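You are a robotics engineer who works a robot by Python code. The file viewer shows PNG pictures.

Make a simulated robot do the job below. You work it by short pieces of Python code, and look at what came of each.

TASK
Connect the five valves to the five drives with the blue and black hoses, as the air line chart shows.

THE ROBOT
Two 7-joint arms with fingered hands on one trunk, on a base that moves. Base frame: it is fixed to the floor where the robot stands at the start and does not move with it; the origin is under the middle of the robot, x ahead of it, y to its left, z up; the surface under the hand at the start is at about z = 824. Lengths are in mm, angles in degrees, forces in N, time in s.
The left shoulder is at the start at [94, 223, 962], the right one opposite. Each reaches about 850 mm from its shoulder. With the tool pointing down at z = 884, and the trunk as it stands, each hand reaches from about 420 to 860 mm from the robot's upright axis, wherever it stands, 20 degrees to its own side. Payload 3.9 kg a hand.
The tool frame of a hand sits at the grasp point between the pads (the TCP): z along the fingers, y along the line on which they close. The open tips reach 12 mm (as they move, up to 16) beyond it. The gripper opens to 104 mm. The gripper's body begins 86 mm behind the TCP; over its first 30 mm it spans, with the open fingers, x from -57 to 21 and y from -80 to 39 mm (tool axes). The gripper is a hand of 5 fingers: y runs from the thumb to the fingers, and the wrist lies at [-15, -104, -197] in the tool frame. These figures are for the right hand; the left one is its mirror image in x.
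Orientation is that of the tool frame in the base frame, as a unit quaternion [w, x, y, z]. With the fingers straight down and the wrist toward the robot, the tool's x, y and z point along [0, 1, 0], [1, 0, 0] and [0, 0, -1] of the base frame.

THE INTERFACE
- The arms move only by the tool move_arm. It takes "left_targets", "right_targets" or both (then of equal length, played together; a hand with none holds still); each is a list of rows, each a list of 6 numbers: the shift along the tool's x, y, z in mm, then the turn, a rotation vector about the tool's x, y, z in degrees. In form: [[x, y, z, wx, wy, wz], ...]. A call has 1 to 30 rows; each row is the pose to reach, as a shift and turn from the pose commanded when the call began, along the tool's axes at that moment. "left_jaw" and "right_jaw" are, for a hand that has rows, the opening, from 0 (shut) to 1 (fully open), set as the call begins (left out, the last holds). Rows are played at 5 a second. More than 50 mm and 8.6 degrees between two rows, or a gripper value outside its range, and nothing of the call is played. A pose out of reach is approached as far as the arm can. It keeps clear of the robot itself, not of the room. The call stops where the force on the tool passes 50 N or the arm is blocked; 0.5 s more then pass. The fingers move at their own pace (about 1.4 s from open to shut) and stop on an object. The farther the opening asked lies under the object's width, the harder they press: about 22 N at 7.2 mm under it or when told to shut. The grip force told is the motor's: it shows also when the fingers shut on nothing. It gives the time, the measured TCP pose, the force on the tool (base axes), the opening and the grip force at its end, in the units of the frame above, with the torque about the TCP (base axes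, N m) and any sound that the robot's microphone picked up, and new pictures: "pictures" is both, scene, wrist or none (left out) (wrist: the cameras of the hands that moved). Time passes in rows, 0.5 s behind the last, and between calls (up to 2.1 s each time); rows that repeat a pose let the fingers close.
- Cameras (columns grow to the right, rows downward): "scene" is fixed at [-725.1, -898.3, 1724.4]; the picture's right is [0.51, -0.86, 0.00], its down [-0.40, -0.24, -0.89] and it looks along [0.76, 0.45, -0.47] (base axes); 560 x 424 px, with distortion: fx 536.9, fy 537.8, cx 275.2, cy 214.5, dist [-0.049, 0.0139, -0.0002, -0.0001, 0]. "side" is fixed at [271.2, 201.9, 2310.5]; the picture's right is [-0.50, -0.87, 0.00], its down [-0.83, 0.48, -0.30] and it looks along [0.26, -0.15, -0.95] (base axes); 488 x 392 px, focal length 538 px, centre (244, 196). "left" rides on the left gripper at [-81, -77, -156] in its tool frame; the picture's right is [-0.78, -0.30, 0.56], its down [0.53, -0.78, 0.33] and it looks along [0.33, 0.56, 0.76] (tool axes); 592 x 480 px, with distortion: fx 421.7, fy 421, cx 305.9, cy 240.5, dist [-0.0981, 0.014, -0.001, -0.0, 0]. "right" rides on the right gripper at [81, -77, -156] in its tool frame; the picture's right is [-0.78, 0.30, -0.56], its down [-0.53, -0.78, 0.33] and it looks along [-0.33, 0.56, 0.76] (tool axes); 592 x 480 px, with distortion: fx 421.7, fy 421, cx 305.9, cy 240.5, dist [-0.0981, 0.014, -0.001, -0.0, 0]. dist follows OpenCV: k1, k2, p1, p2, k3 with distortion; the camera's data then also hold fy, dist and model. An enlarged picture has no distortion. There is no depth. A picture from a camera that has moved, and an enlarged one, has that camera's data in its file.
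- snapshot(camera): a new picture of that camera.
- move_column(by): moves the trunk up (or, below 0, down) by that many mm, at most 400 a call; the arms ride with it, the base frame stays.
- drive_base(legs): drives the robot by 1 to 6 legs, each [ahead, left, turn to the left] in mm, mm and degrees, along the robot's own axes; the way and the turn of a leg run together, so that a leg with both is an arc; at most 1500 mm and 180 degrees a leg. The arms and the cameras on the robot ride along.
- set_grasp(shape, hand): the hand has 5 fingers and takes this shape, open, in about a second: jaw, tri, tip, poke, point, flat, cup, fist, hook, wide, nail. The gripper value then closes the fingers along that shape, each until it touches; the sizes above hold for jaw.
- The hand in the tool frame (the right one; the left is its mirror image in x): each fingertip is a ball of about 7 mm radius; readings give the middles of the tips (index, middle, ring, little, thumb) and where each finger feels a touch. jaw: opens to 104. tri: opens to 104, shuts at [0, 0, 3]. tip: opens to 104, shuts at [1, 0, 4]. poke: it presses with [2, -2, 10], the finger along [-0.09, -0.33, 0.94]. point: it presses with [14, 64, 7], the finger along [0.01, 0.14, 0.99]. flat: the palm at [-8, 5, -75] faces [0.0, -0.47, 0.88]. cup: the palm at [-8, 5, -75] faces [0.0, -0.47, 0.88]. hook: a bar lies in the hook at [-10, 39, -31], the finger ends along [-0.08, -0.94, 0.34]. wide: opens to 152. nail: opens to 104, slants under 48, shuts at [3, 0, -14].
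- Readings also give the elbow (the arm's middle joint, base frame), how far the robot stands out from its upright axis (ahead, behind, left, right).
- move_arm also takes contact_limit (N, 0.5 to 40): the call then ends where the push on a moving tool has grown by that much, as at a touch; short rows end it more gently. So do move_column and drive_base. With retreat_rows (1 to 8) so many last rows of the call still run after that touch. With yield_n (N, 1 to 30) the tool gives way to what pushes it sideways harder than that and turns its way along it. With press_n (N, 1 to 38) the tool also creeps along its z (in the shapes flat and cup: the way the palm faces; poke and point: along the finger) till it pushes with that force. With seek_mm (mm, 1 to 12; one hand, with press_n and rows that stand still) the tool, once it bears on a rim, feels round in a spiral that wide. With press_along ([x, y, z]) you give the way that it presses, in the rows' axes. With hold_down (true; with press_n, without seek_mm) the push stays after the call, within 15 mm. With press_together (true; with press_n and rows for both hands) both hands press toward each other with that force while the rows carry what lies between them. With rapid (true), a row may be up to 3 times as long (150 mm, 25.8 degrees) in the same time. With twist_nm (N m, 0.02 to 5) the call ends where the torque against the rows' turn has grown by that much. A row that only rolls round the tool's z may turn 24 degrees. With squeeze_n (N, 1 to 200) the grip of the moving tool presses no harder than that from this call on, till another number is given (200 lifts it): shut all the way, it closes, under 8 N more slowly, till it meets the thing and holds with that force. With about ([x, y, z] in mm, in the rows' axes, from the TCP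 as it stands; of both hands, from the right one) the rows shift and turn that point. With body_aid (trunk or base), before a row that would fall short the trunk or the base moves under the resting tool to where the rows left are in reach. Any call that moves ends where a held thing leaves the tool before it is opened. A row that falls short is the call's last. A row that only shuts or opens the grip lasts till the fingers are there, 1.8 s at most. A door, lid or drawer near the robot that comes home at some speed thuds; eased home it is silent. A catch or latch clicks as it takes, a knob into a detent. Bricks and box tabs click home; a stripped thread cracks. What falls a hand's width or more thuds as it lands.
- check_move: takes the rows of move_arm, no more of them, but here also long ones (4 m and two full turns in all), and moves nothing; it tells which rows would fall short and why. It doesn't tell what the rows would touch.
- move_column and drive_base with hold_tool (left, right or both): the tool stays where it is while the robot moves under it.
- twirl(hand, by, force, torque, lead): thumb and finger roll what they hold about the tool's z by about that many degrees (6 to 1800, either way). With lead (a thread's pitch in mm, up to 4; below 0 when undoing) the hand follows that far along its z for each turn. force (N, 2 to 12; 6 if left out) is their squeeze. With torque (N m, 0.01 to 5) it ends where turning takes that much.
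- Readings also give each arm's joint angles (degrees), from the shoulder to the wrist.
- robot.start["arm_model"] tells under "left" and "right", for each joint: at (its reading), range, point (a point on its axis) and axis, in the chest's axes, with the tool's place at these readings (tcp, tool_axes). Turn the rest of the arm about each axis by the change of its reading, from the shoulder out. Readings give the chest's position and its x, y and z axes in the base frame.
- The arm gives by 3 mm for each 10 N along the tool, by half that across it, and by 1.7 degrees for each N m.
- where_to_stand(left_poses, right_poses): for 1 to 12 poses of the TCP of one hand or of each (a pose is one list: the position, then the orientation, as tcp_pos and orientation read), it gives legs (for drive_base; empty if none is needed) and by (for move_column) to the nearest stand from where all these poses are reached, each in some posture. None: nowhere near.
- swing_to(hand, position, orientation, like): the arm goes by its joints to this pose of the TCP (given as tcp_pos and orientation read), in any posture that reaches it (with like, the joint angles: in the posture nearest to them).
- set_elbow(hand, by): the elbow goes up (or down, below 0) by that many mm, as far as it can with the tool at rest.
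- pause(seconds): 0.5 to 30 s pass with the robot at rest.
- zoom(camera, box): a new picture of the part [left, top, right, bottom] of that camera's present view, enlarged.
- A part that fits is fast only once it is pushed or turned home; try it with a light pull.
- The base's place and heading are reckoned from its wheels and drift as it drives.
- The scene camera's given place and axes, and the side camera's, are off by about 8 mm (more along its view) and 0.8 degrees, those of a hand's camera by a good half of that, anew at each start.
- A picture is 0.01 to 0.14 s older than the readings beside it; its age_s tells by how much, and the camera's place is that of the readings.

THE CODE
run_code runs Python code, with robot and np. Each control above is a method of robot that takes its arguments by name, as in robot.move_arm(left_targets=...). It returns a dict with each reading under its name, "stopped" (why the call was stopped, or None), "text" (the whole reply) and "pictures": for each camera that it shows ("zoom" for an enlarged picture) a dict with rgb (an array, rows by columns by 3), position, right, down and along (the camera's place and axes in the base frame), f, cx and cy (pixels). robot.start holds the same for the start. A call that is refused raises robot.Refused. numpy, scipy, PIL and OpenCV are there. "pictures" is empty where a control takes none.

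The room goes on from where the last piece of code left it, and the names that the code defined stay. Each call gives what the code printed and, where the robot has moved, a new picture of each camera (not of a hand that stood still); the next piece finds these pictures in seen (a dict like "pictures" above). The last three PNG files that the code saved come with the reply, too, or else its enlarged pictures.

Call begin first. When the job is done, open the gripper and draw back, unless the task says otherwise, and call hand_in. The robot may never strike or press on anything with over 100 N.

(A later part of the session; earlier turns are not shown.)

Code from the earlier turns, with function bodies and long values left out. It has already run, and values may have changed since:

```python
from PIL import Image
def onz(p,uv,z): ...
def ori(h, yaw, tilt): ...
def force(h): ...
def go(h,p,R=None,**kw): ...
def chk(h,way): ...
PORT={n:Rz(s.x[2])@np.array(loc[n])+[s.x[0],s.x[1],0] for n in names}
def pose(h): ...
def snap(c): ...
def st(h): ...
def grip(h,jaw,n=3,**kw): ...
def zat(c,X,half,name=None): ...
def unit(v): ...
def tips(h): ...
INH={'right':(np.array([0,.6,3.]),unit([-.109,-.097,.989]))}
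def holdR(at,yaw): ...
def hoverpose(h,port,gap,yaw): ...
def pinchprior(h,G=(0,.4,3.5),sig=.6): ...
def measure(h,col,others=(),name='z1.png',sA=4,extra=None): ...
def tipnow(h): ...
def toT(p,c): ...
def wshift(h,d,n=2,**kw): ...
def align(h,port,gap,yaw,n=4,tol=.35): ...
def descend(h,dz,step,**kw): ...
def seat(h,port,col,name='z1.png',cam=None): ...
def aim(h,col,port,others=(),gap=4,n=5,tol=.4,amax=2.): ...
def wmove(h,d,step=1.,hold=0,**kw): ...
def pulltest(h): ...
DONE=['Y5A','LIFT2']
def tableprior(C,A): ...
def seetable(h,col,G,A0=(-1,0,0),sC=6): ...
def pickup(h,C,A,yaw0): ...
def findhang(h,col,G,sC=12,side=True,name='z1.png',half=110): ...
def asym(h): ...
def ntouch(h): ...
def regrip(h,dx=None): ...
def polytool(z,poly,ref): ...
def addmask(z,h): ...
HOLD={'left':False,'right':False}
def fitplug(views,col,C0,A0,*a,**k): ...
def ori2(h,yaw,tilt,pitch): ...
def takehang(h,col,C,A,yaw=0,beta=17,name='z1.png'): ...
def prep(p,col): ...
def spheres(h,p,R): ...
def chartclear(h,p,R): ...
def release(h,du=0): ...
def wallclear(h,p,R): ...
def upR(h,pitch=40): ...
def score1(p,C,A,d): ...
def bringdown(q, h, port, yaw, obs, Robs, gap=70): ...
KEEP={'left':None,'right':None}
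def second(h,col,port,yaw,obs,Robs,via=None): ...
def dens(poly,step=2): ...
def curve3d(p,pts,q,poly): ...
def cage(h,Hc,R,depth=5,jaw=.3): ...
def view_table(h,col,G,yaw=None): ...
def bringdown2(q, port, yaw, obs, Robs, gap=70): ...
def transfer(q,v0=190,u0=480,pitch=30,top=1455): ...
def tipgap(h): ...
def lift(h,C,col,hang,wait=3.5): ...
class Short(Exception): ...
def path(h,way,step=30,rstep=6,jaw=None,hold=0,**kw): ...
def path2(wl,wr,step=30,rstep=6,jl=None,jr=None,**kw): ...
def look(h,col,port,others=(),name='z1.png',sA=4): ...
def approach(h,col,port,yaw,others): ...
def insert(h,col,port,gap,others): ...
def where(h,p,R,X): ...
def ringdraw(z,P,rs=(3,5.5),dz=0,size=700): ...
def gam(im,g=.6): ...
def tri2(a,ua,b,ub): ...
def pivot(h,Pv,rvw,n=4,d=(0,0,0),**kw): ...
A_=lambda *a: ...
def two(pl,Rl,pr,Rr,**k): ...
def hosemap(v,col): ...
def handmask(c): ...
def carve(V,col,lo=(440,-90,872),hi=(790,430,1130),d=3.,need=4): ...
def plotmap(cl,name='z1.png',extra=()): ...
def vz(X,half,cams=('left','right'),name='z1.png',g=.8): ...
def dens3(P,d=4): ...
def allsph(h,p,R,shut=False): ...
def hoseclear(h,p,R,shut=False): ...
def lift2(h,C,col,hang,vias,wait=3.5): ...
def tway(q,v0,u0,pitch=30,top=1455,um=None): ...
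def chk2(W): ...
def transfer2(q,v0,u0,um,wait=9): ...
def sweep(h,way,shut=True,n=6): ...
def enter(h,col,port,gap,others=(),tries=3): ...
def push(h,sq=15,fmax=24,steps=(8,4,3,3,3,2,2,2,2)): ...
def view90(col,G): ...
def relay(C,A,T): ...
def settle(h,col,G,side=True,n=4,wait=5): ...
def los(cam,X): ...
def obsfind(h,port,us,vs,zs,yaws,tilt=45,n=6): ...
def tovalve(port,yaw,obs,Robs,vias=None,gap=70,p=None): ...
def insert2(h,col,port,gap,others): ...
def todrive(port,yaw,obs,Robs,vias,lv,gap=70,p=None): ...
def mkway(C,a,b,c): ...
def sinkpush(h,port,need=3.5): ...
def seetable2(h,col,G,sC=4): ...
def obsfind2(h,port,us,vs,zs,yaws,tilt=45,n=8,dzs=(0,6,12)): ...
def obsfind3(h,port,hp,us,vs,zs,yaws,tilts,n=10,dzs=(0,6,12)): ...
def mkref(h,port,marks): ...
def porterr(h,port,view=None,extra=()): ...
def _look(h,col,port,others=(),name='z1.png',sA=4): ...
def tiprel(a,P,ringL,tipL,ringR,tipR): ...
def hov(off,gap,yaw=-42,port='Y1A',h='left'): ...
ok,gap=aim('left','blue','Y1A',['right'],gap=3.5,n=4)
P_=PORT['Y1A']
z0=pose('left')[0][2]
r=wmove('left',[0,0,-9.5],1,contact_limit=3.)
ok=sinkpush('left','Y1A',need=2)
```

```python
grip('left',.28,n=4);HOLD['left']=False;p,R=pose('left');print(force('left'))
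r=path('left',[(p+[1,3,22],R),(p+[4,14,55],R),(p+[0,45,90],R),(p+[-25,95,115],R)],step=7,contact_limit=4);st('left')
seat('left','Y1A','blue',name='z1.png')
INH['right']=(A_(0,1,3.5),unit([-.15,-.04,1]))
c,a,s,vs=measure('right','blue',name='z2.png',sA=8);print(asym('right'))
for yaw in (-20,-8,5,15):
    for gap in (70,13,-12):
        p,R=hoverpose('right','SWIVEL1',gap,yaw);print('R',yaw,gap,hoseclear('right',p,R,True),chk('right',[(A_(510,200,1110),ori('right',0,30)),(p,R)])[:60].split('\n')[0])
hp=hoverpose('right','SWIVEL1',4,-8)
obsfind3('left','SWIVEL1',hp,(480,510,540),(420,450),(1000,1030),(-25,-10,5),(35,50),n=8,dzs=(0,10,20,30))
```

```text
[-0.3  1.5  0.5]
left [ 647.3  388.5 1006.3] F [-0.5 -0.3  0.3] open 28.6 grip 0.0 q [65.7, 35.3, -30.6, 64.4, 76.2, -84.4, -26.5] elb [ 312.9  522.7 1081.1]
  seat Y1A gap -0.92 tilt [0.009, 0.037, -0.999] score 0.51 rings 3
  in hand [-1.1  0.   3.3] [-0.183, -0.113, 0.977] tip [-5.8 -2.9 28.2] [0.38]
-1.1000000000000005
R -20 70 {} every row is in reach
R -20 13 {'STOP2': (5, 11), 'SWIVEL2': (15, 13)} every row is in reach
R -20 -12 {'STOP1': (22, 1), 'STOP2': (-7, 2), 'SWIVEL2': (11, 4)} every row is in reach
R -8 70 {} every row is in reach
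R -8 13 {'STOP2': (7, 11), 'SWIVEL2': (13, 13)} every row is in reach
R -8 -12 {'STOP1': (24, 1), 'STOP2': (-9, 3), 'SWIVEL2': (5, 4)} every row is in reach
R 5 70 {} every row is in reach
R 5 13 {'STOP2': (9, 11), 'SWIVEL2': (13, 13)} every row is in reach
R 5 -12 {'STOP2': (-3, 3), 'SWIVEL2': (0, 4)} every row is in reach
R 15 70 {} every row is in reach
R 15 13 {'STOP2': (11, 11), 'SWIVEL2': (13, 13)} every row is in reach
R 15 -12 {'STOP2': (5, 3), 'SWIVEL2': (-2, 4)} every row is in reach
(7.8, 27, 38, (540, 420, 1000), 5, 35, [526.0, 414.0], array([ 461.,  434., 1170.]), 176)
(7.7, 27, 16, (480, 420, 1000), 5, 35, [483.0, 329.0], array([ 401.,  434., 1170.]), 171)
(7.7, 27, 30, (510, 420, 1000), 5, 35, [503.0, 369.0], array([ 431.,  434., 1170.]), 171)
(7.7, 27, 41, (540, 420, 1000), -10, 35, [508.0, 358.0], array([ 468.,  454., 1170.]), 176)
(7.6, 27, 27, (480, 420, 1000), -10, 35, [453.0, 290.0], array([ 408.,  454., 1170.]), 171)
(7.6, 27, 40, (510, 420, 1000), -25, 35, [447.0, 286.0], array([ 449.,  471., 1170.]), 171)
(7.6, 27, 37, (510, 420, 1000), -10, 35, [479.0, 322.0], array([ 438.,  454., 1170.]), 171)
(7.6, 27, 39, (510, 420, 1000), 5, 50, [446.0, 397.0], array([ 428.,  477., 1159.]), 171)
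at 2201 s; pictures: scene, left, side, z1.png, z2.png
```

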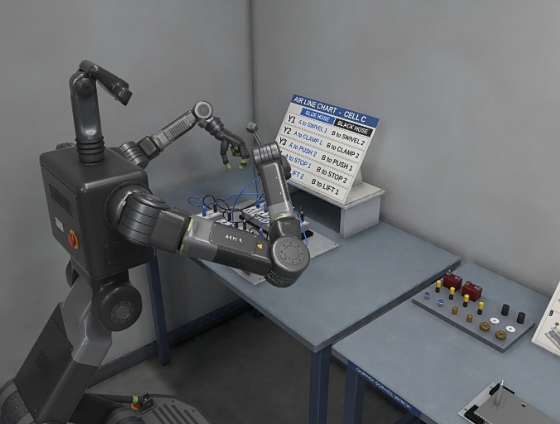

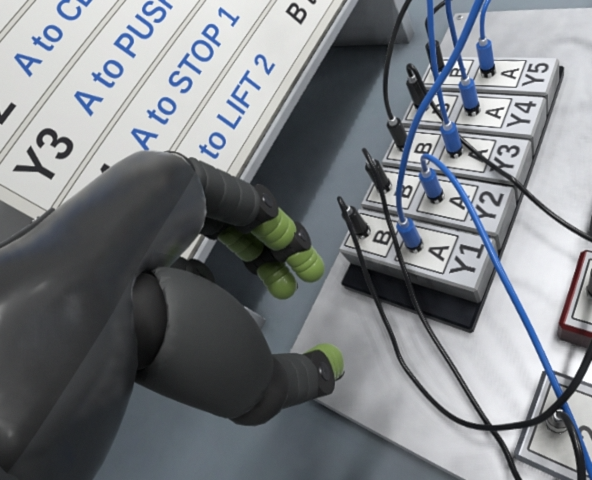

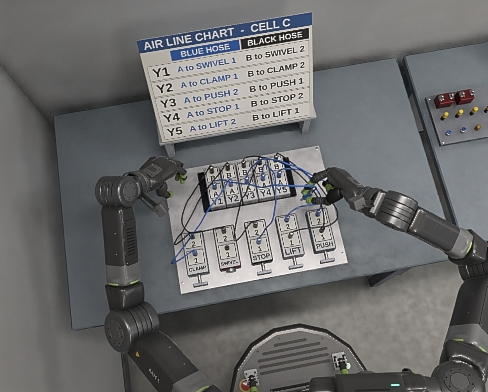

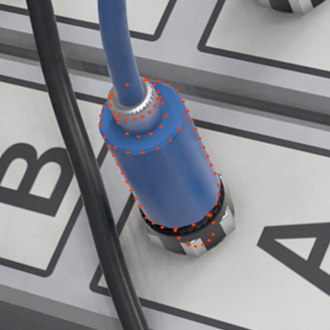

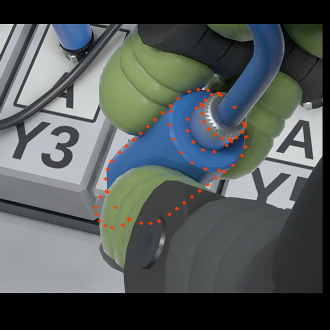

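```python
obs=A_(530,450,1005);Robs=ori('left',-10,42);print(where('left',obs,Robs,PORT['SWIVEL1']+[0,0,10]),where('left',obs,Robs,PORT['SWIVEL1']+[0,0,95])[0],wallclear('left',obs,Robs))
todrive('SWIVEL1',3,obs,Robs,[(515,160,1120),(495,250,1070)],(600,440,1020))
KEEP['right']=None;print(look('right','blue','SWIVEL1',['left'],sA=7))
```

```text
([498.0, 346.0], array([ 461.3,  504. , 1171. ])) [562.0, 290.0] 86.1466609792908
{} {}
right open 4.2 grip 6.7 [[7.7, 8.0, 4.2], [-9.0, 9.1, 5.2], [0.3, -10.3, 2.1]] [[5.0, 3.6, 3.0], [-5.7, 6.7, 5.4], None, None, [1.3, -5.2, 2.8]]
right [495.3 284.7 970.9] F [ 0.1 -0.3 -0.3] open 4.2 grip 6.7 q [79.6, -1.2, -84.2, 95.4, 34.4, -88.0, 93.5] elb [ 380.8  -77.3 1118.1]
  look SWIVEL1 ct [-1.8  1.   5.6] at [-0.135, -0.122, 0.983] | d [-0.14, -0.01, -68.82] ang 3.0 sc [0.32, 0.42] rings [2, 1]
(array([ -0.1,  -0. , -68.8]), array([-0. ,  0.1, -1. ]), 0.42)
at 2208 s; pictures: scene, right, left, side, z1.png
```

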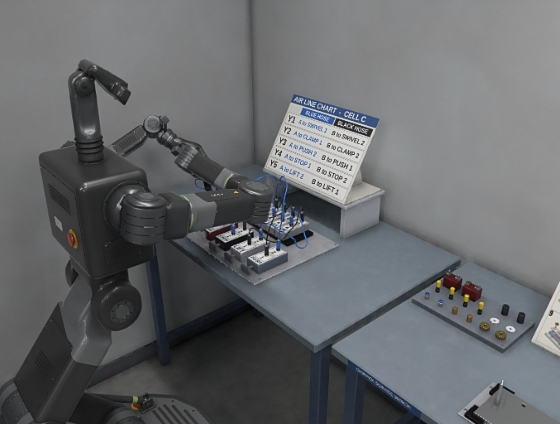

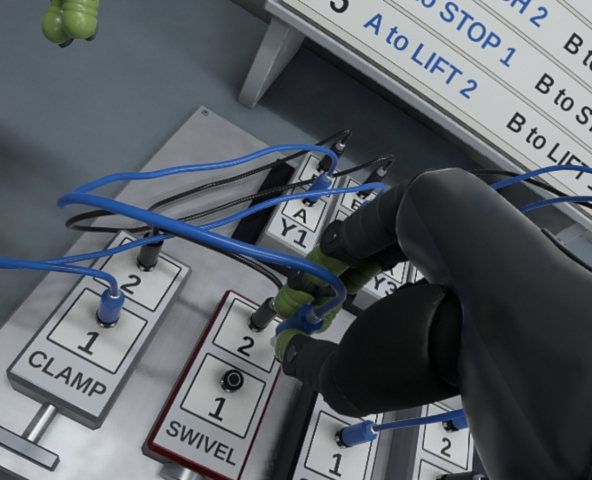

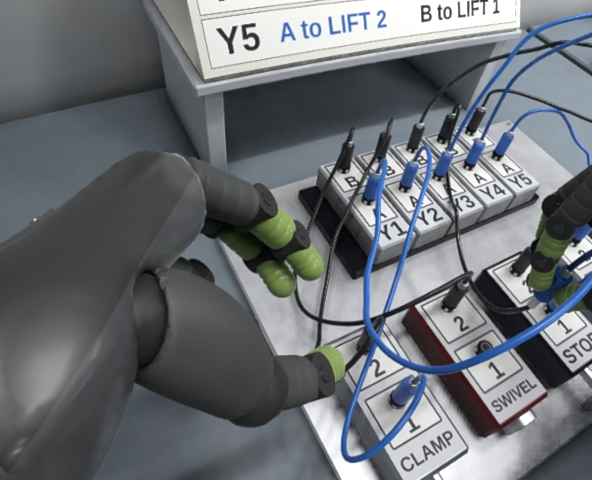

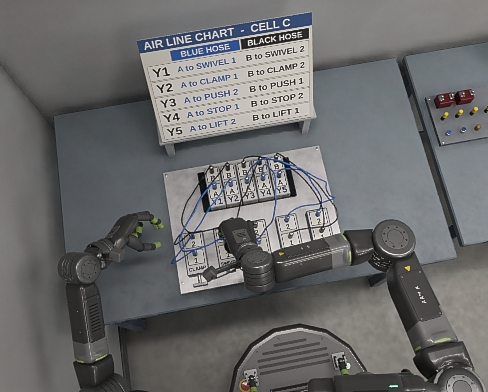

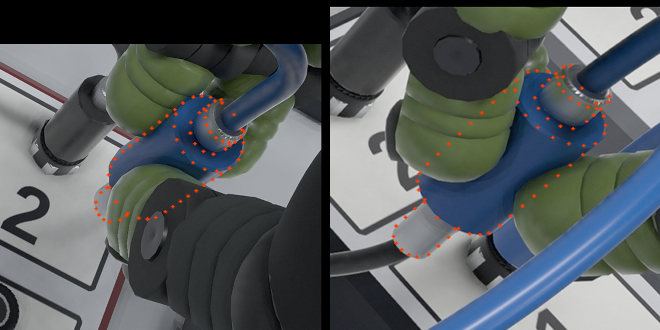

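```python
f=snap('right');print([np.round(onz(f,np.array(x,float),863),1) for x in [(217,407),(245,345),(200,442),(88,343)]])
im=mkref('right','SWIVEL1',[(477,285,863),(452,300,863),(452,272,863),(477,373,863)]);Image.fromarray(im).save('z3.png')
ok,gap=approach('right','blue','SWIVEL1',3,['left']);print(ok,gap);tips('right');st('right')
P_=PORT['SWIVEL1'];a=vz(P_+[0,0,6],26,name='z2.png',g=.6)
```

```text
[array([478.7, 286.7, 863. ]), array([524.8, 286.6, 863. ]), array([455.7, 287.4, 863. ]), array([477.3, 373.9, 863. ])]
ref e [-0.   0.3 -0.1] 2
  look SWIVEL1 ct [-1.9  1.3  5.8] at [-0.129, -0.124, 0.984] | d [-0.31, 0.05, -68.6] ang 3.4 sc [0.31, 0.45] rings [6, 1]
  look SWIVEL1 ct [-1.4  0.9  4.7] at [-0.149, -0.103, 0.984] | d [-0.18, 1.42, -40.57] ang 1.6 sc [0.38, 0.44] rings [6, 2]
  chart 234
  look SWIVEL1 ct [-1.4  0.9  4.9] at [-0.155, -0.131, 0.979] | d [0.51, 0.89, -13.83] ang 1.6 sc [0.42, 0.33] rings [6, 2]
  look SWIVEL1 ct [-1.6  0.7  5. ] at [-0.149, -0.127, 0.981] | d [0.95, 0.02, -2.94] ang 0.6 sc [0.41, 0.38] rings [4, 0]
  look SWIVEL1 ct [-1.6  0.7  5.1] at [-0.15, -0.125, 0.981] | d [-0.31, -0.57, -4.38] ang 0.5 sc [0.41, 0.38] rings [4, 0]
  look SWIVEL1 ct [-1.6  0.8  5.2] at [-0.147, -0.124, 0.981] | d [0.05, -0.32, -4.45] ang 0.6 sc [0.41, 0.38] rings [4, 0]
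True 4.445524407136645
right open 4.6 grip 6.9 [[8.8, 9.0, 4.1], [-8.9, 8.0, 3.6], [0.9, -10.1, 1.9]] [[4.6, 3.9, 2.7], [-5.4, 4.8, 4.5], None, None, [0.7, -5.6, 2.5]]
right [495.  286.5 905.9] F [-0.7 -0.  -1. ] open 4.6 grip 6.9 q [74.7, -2.1, -90.5, 92.2, 28.2, -84.2, 96.2] elb [ 371.4  -70.5 1085.9]
at 2213 s; pictures: scene, right, side, z3.png, z1.png, z2.png
```

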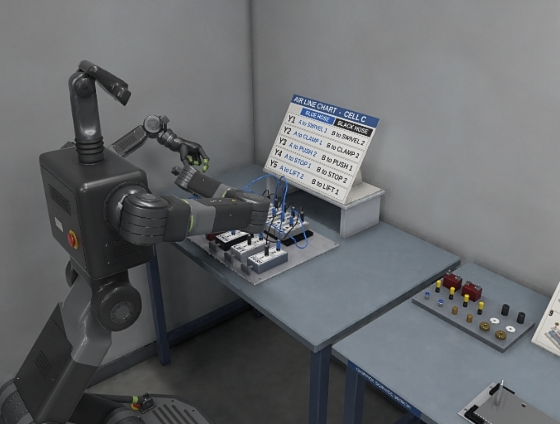

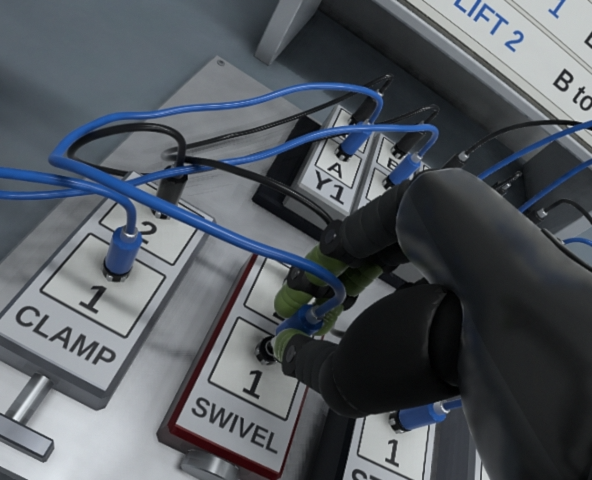

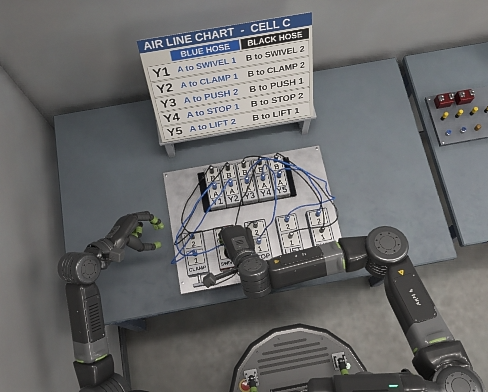

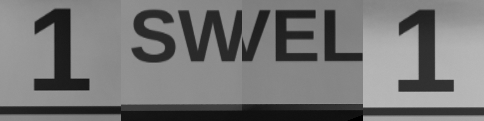

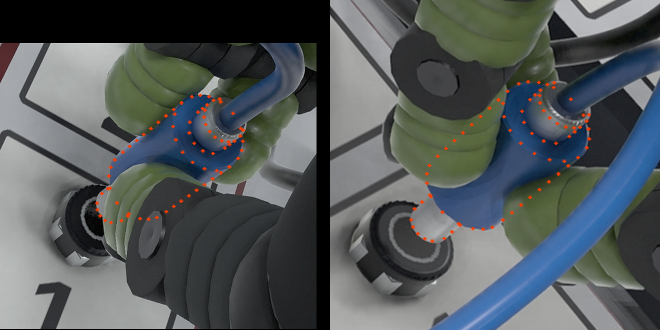

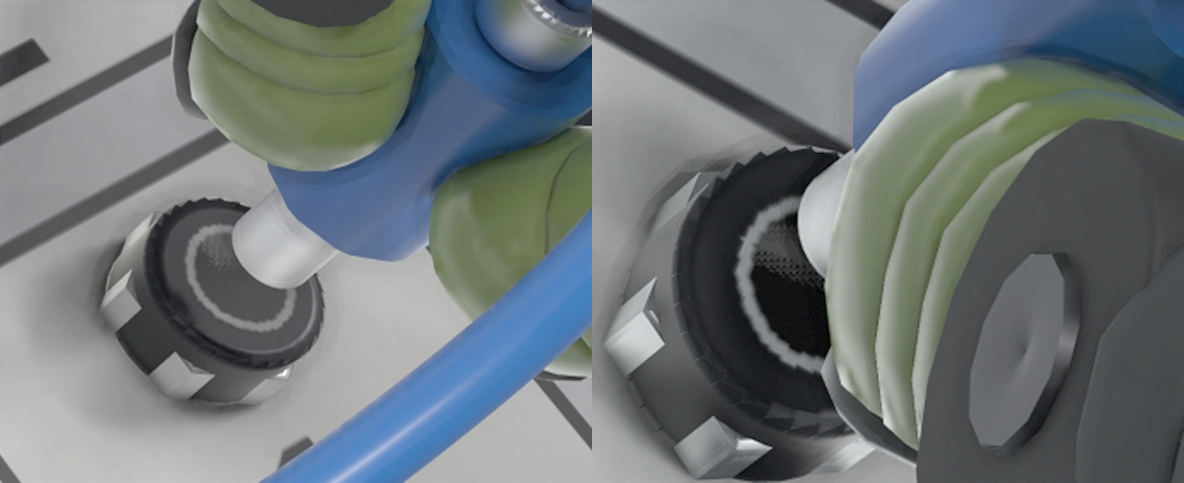

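```python
r=wmove('right',[0,0,-10],1,contact_limit=3.)
print(r['text'][:600])
vz(P_+np.array([0,0,6]),24,name='z2.png',g=.6)
```

```text
time: 2215.5
left_tcp_pos: [650.2, 246.9, 1005.1]
left_orientation: [0.179, 0.808, 0.468, -0.311]
left_force: [0.4, -0.2, -1.0]
left_ft_torque: [0.04, -0.04, -0.04]
left_opening: 30.3
left_grip_force: 0.1
left_shape: tri
left_fingertips: [[-8.4, 22.5, 3.7], [8.0, 22.7, 4.4], [24.8, -6.5, -55.3], [36.2, -8.4, -62.6], [-0.3, -23.2, 3.6]]
left_joint angles: [31.8, 55.5, -7.0, 89.8, 95.3, -75.4, 11.9]
left_elbow: [366.6, 515.8, 1028.5]
right_tcp_pos: [564.2, 102.9, 896.3]
right_orientation: [0.002, 0.795, 0.598, 0.101]
right_force: [0.2, 0.3, 3.2]
right_ft_torque: [-0.02, -0.03, -0.02]
right_openi
at 2216 s; pictures: scene, right, side, z2.png
```

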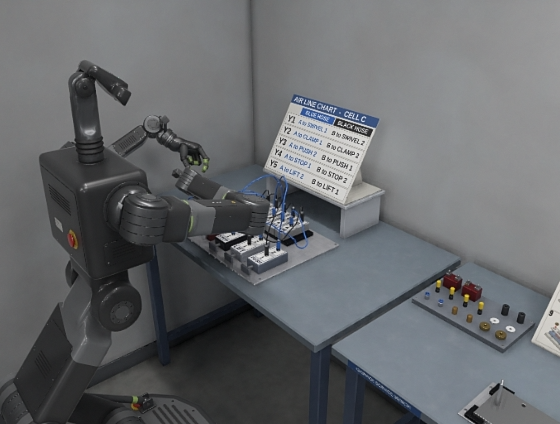

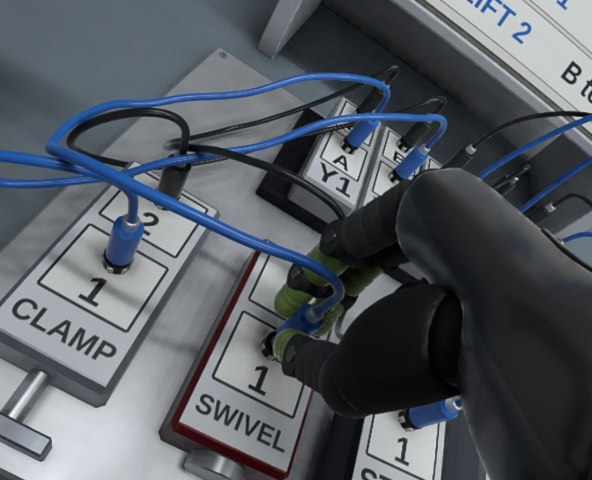

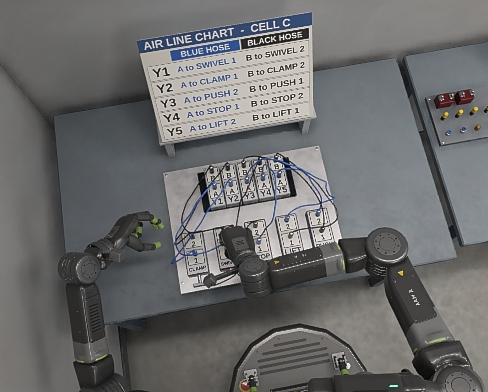

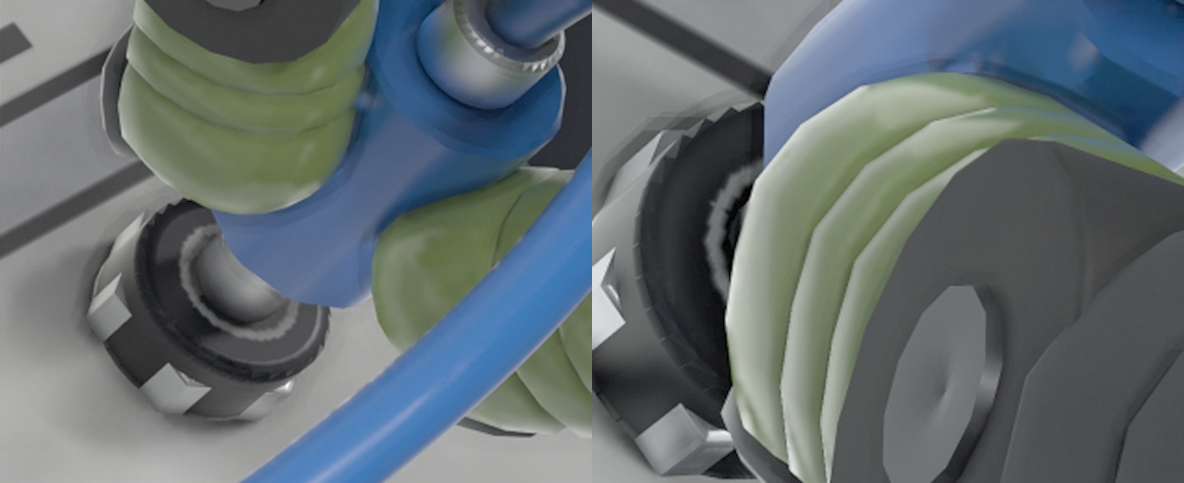

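```python
res=sinkpush('right','SWIVEL1',need=2)
print(res)
print(DONE)
vz(P_+np.array([0,0,6]),24,name='z2.png',g=.6)
```

```text
sink 1.2 [ 0.3 -0.5  4. ] []
   sink 4.7 [ 0.4 -1.4  4.6] []
   sink 3.8 [ 0.1 -1.1  7.7] []
   push 4 went 1.8 F [ 0.2 -4.6 11.6] grip 14.6 3.8 [] 
   push 7 went 1.8 F [-1.  -3.1 14.4] grip 16.0 3.8 [] 
   push 10 went 3.2 F [-0.5 -2.4 17.6] grip 15.1 4.3 [] 
   push 13 went 6.3 F [-2.  -3.1 15.3] grip 15.1 4.4 ['heard: snap'] 
   pull -4.1 rose 0.0 []
True
['Y5A', 'LIFT2', 'Y5B', 'LIFT1', 'Y4B', 'STOP2', 'Y4A', 'STOP1', 'Y3B', 'PUSH1', 'Y3A', 'PUSH2', 'Y2B', 'CLAMP2', 'Y2A', 'CLAMP1', 'Y1B', 'SWIVEL2', 'Y1A', 'SWIVEL1']
at 2224 s; pictures: scene, right, side, z2.png
```

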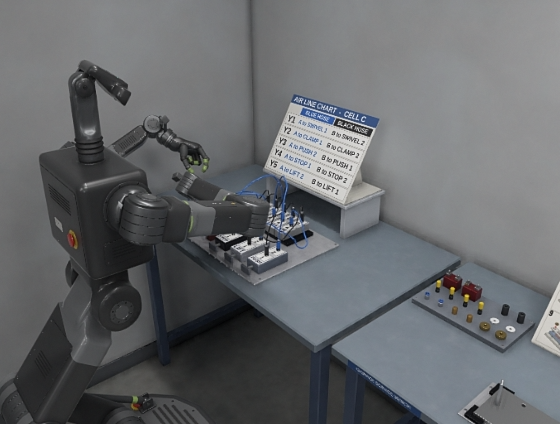

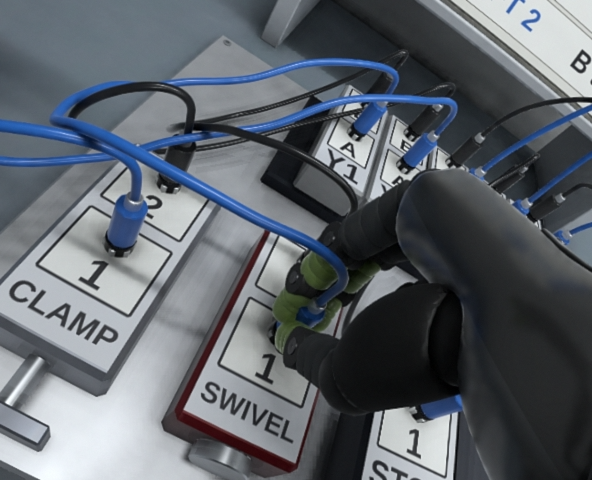

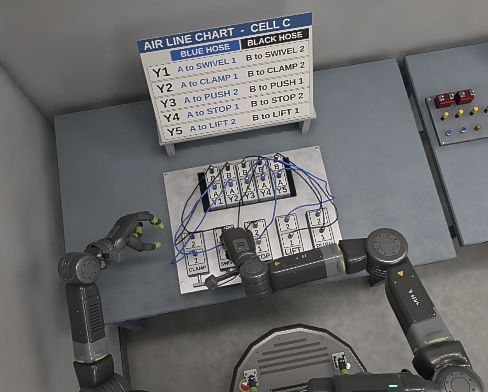

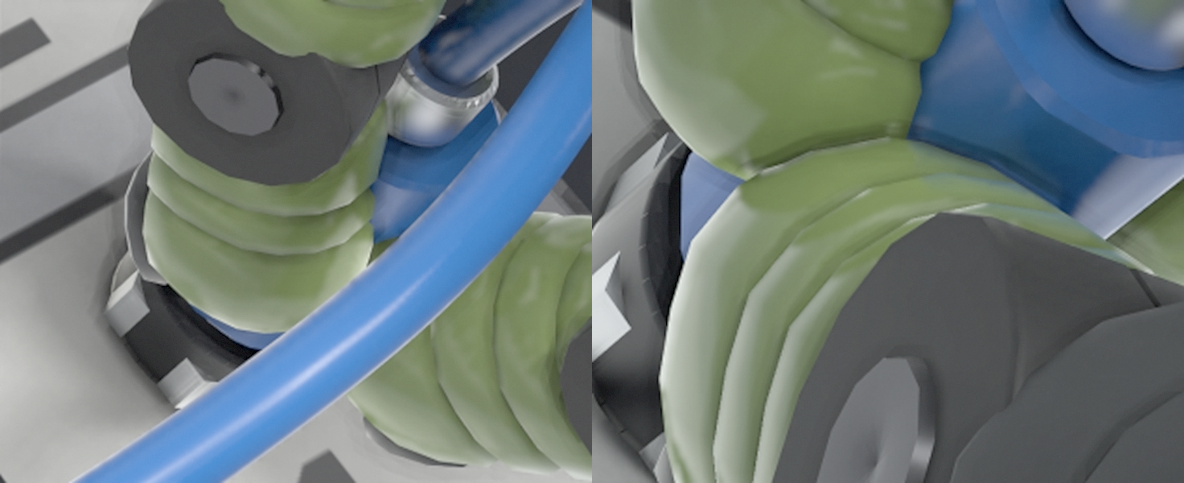

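```python
r=grip('right',.28,n=4);HOLD['right']=False
print(st('right'))
print(tips('right'))
vz(P_+np.array([0,0,25]),50,name='z2.png',g=.6)
```

```text
right [495.7 283.7 885.4] F [0.4 0.3 0. ] open 29.2 grip 0.0 q [73.0, -1.7, -92.3, 91.4, 26.3, -82.3, 97.2] elb [ 369.4  -73.3 1077.1]
None
right open 29.2 grip 0.0 [[9.3, 22.3, 3.8], [-8.1, 21.9, 3.7], [0.4, -23.4, 2.9]] None
None
at 2226 s; pictures: scene, right, side, z2.png
```

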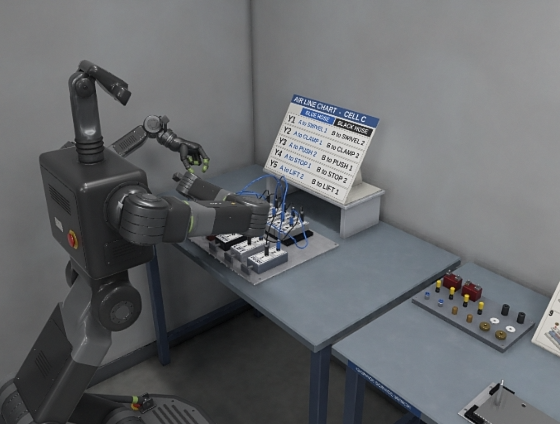

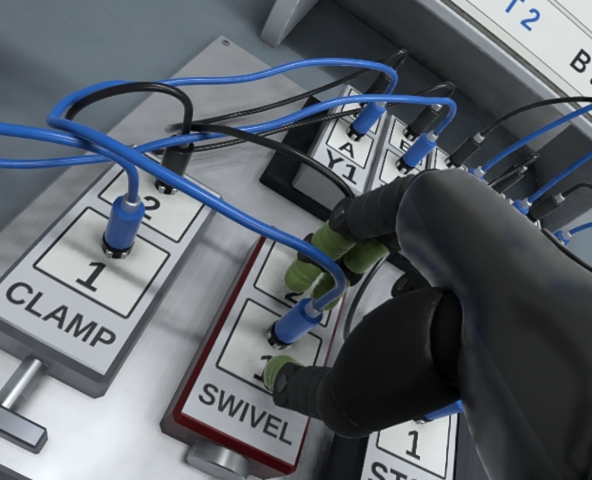

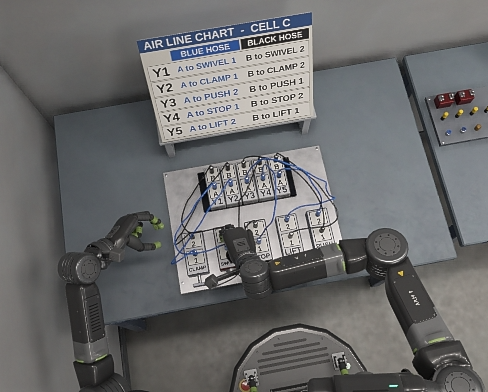

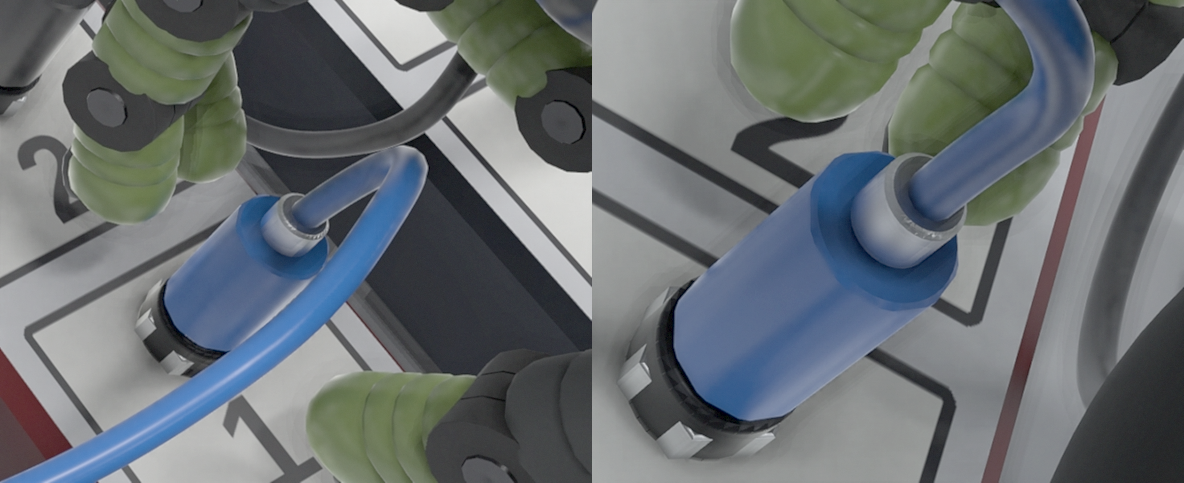

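```python
p,R=pose('right')
print(p)
import inspect
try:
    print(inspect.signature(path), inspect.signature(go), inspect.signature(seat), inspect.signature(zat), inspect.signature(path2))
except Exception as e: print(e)
r=wmove('right',[-1,-8,18],3,contact_limit=4.)
print(r['stopped']); st('right')
r=wmove('right',[-4,-10,30],4,contact_limit=4.)
print(r['stopped']); st('right')
vz(P_+np.array([0,0,45]),80,name='z2.png',g=.6)
```

```text
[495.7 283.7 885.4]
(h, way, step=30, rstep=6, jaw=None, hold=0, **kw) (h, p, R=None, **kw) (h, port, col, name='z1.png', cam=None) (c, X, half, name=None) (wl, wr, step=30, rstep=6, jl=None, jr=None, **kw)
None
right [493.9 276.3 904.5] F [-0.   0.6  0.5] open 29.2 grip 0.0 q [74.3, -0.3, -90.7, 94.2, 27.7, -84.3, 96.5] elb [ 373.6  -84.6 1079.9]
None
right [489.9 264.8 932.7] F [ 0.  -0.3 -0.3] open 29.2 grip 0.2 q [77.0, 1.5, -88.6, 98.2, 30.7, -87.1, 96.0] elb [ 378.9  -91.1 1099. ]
at 2230 s; pictures: scene, right, side, z2.png
```

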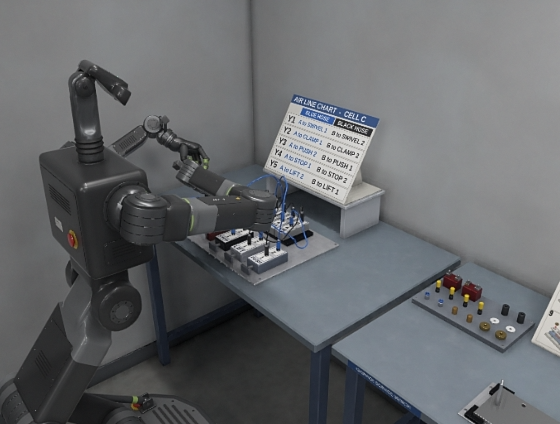

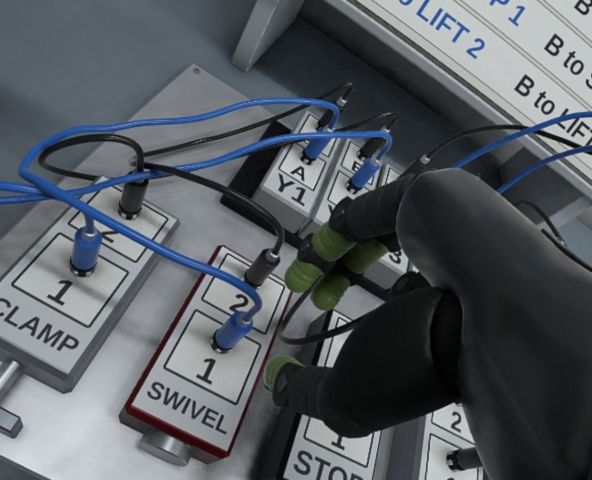

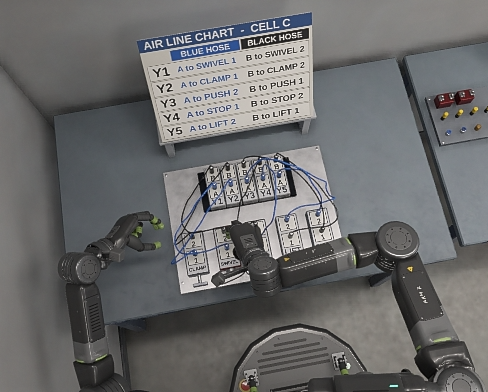

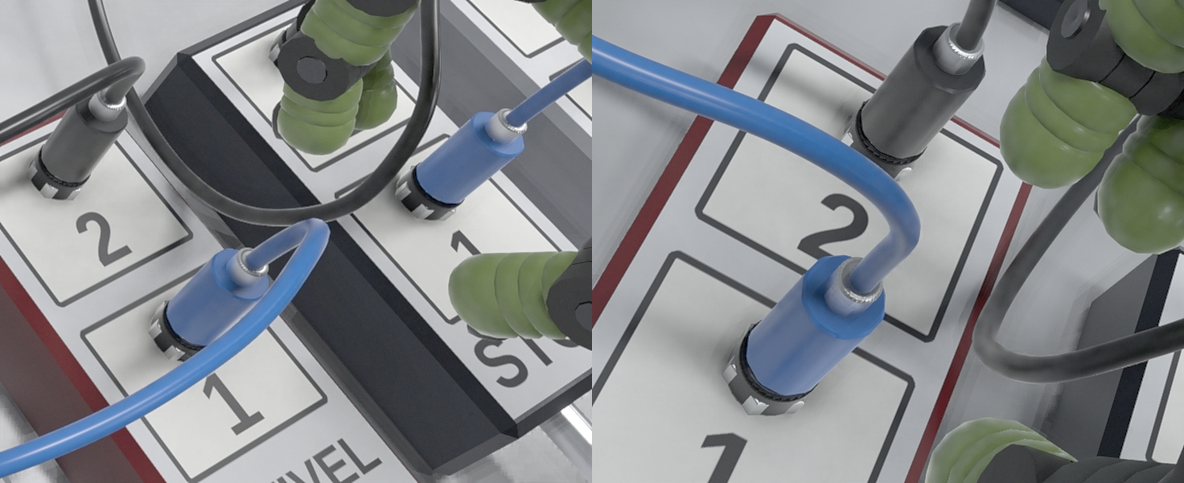

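```python
r=wmove('right',[-10,-4,40],5,contact_limit=4.)
print(r['stopped']); st('right')
if not r['stopped']:
    r=wmove('right',[-25,-6,50],5,contact_limit=4.)
    print(r['stopped']); st('right')
print(seat('right','SWIVEL1','blue'))
print(seat('right','SWIVEL2','black',name='z2.png'))
```

```text
None
right [479.9 261.8 973. ] F [-0.2 -0.2 -0.2] open 29.2 grip 0.1 q [79.8, 1.7, -84.6, 101.9, 34.1, -92.1, 94.9] elb [ 383.   -92.3 1112.8]
None
right [ 454.4  255.9 1023.2] F [ 0.1  0.1 -0.4] open 29.2 grip 0.0 q [83.9, 1.1, -79.9, 107.3, 39.4, -99.5, 95.9] elb [ 387.4  -88.9 1141.2]
  seat SWIVEL1 gap 0.43 tilt [-0.02, 0.026, -0.999] score 0.48 rings 4
0.42868610137645646
  seat SWIVEL2 gap -2.2 tilt [-0.073, 0.007, -0.997] score 0.5 rings 3
-2.2021116127720006
at 2235 s; pictures: scene, right, side, z1.png, z2.png
```

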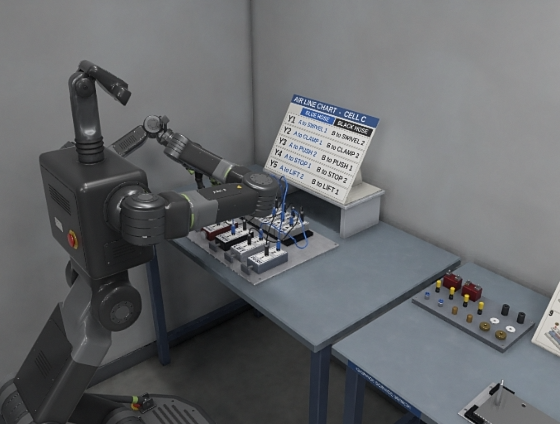

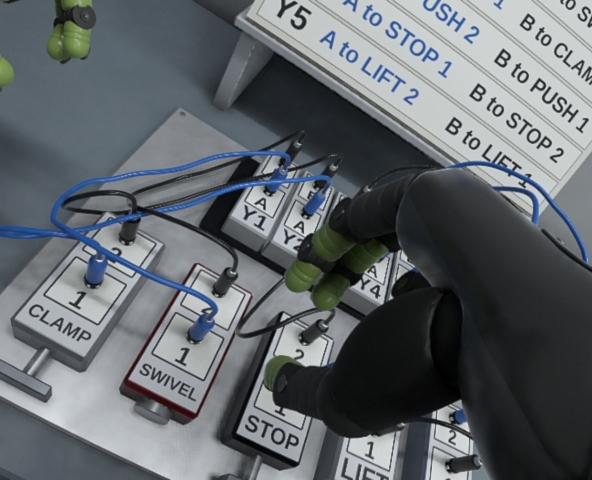

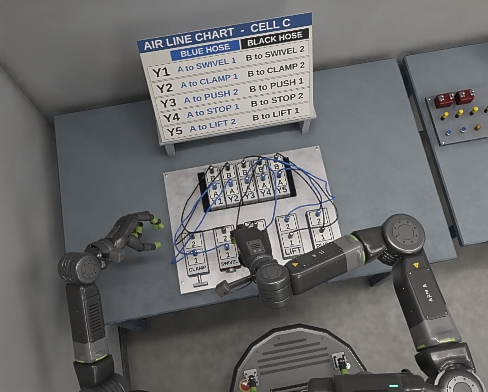

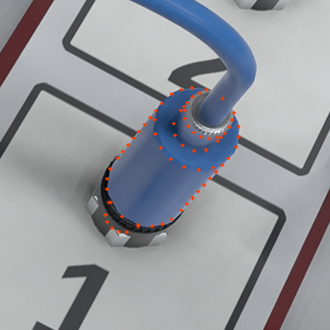

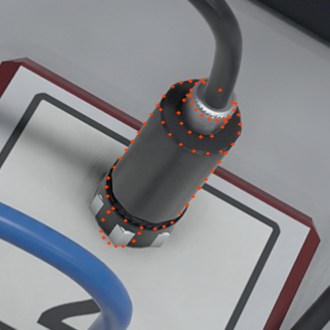

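```python
p,R=pose('right')
r=path('right',[(np.array([440,240,1130.]),R)],step=15,contact_limit=6.)
print(r['stopped']); st('right')
r=path('right',[(np.array([440,150,1140.]),ori('right',0,25)),(np.array([470,60,1130.]),ori('right',0,25))],step=20)
print(r['stopped']); st('right')
```

```text
None
right [ 439.6  241.2 1131.5] F [ 0.5 -0.3  0.2] open 29.2 grip 0.2 q [105.7, 4.1, -78.7, 107.8, 61.6, -97.0, 100.1] elb [ 377.3 -111.6 1265.6]
None
right [ 470.8   59.7 1129.8] F [-0.3  0.5 -0.5] open 29.2 grip 0.0 q [92.7, 43.5, -66.0, 124.0, 70.2, -82.2, 87.9] elb [ 312.2 -316.3 1194.3]
at 2242 s; pictures: scene, right, side
```

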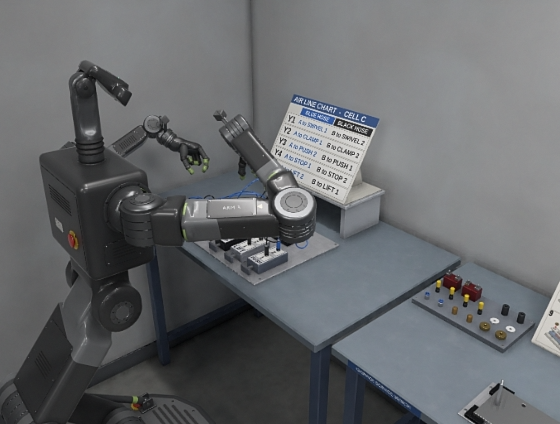

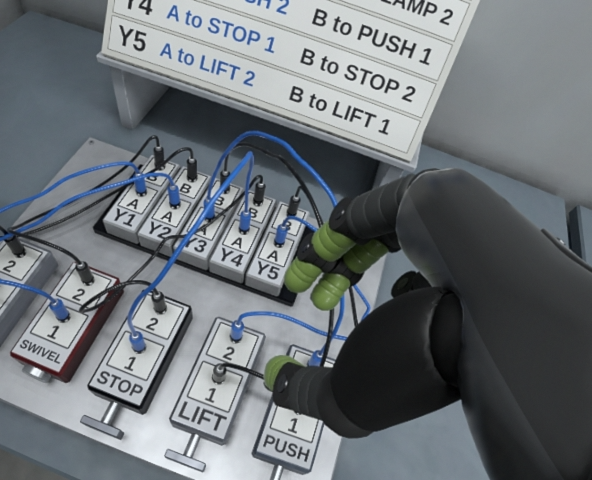

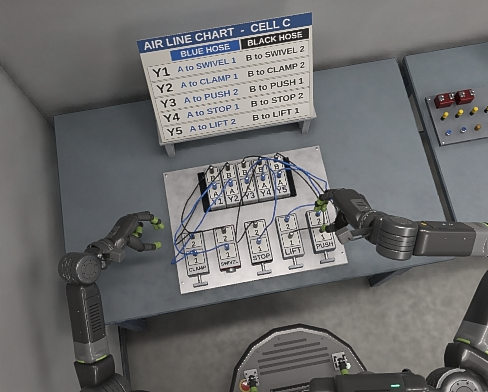

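```python
r=path('right',[(np.array([490,-20,1130.]),ori('right',0,35)),(np.array([540,-50,1110.]),ori('right',0,42))],step=20,contact_limit=8.)
print(r['stopped']); st('right')
r=path('left',[(np.array([530,440,1090.]),ori('left',-5,42)),(np.array([540,370,1100.]),ori('left',0,42))],step=20,contact_limit=8.)
print(r['stopped']); st('left')
from PIL import Image, ImageDraw
def sheet(cam,names,fn,half=26,size=300,cols=5):
    ims=[]
    for n in names:
        try:
            z=zat(cam,PORT[n]+np.array([0,0,12]),half)
            rgb=z['rgb'] if isinstance(z,dict) else z
            a=np.asarray(rgb).astype(float)/255
            im=Image.fromarray((a**.7*255).astype(np.uint8))
            w,h=im.size; s=min(w,h)
            im=im.crop(((w-s)//2,(h-s)//2,(w+s)//2,(h+s)//2)).resize((size,size),Image.LANCZOS)
        except Exception as e:
            print(n,e); im=Image.new('RGB',(size,size))
        ImageDraw.Draw(im).text((4,4),n,fill=(255,0,0))
        ims.append(im)
    rows=(len(ims)+cols-1)//cols
    S=Image.new('RGB',(cols*size,rows*size))
    for i,im in enumerate(ims): S.paste(im,((i%cols)*size,(i//cols)*size))
    S.save(fn)
print(list(PORT))
sheet('right',['Y3B','Y4B','Y5B','LIFT2','PUSH2','Y3A','Y4A','Y5A','LIFT1','PUSH1'],'s1.png')
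sheet('left',['Y1B','Y2B','CLAMP2','SWIVEL2','STOP2','Y1A','Y2A','CLAMP1','SWIVEL1','STOP1'],'s2.png')
```

```text
None
right [ 538.1  -51.6 1107.1] F [-0.3  0.2  0.2] open 29.2 grip 0.1 q [76.3, 63.3, -59.1, 111.8, 84.6, -54.9, 62.5] elb [ 219.7 -388.  1149.7]
None
left [ 540.9  370.1 1102.3] F [-1.   1.1 -0.5] open 30.3 grip 0.1 q [45.9, 54.2, -14.6, 105.1, 82.0, -75.8, 44.4] elb [ 207.1  605.5 1054.7]
['Y1A', 'Y2A', 'Y3A', 'Y4A', 'Y5A', 'Y1B', 'Y2B', 'Y3B', 'Y4B', 'Y5B', 'CLAMP1', 'SWIVEL1', 'STOP1', 'LIFT1', 'PUSH1', 'CLAMP2', 'SWIVEL2', 'STOP2', 'LIFT2', 'PUSH2']
at 2256 s; pictures: scene, right, left, side, s1.png, s2.png
```

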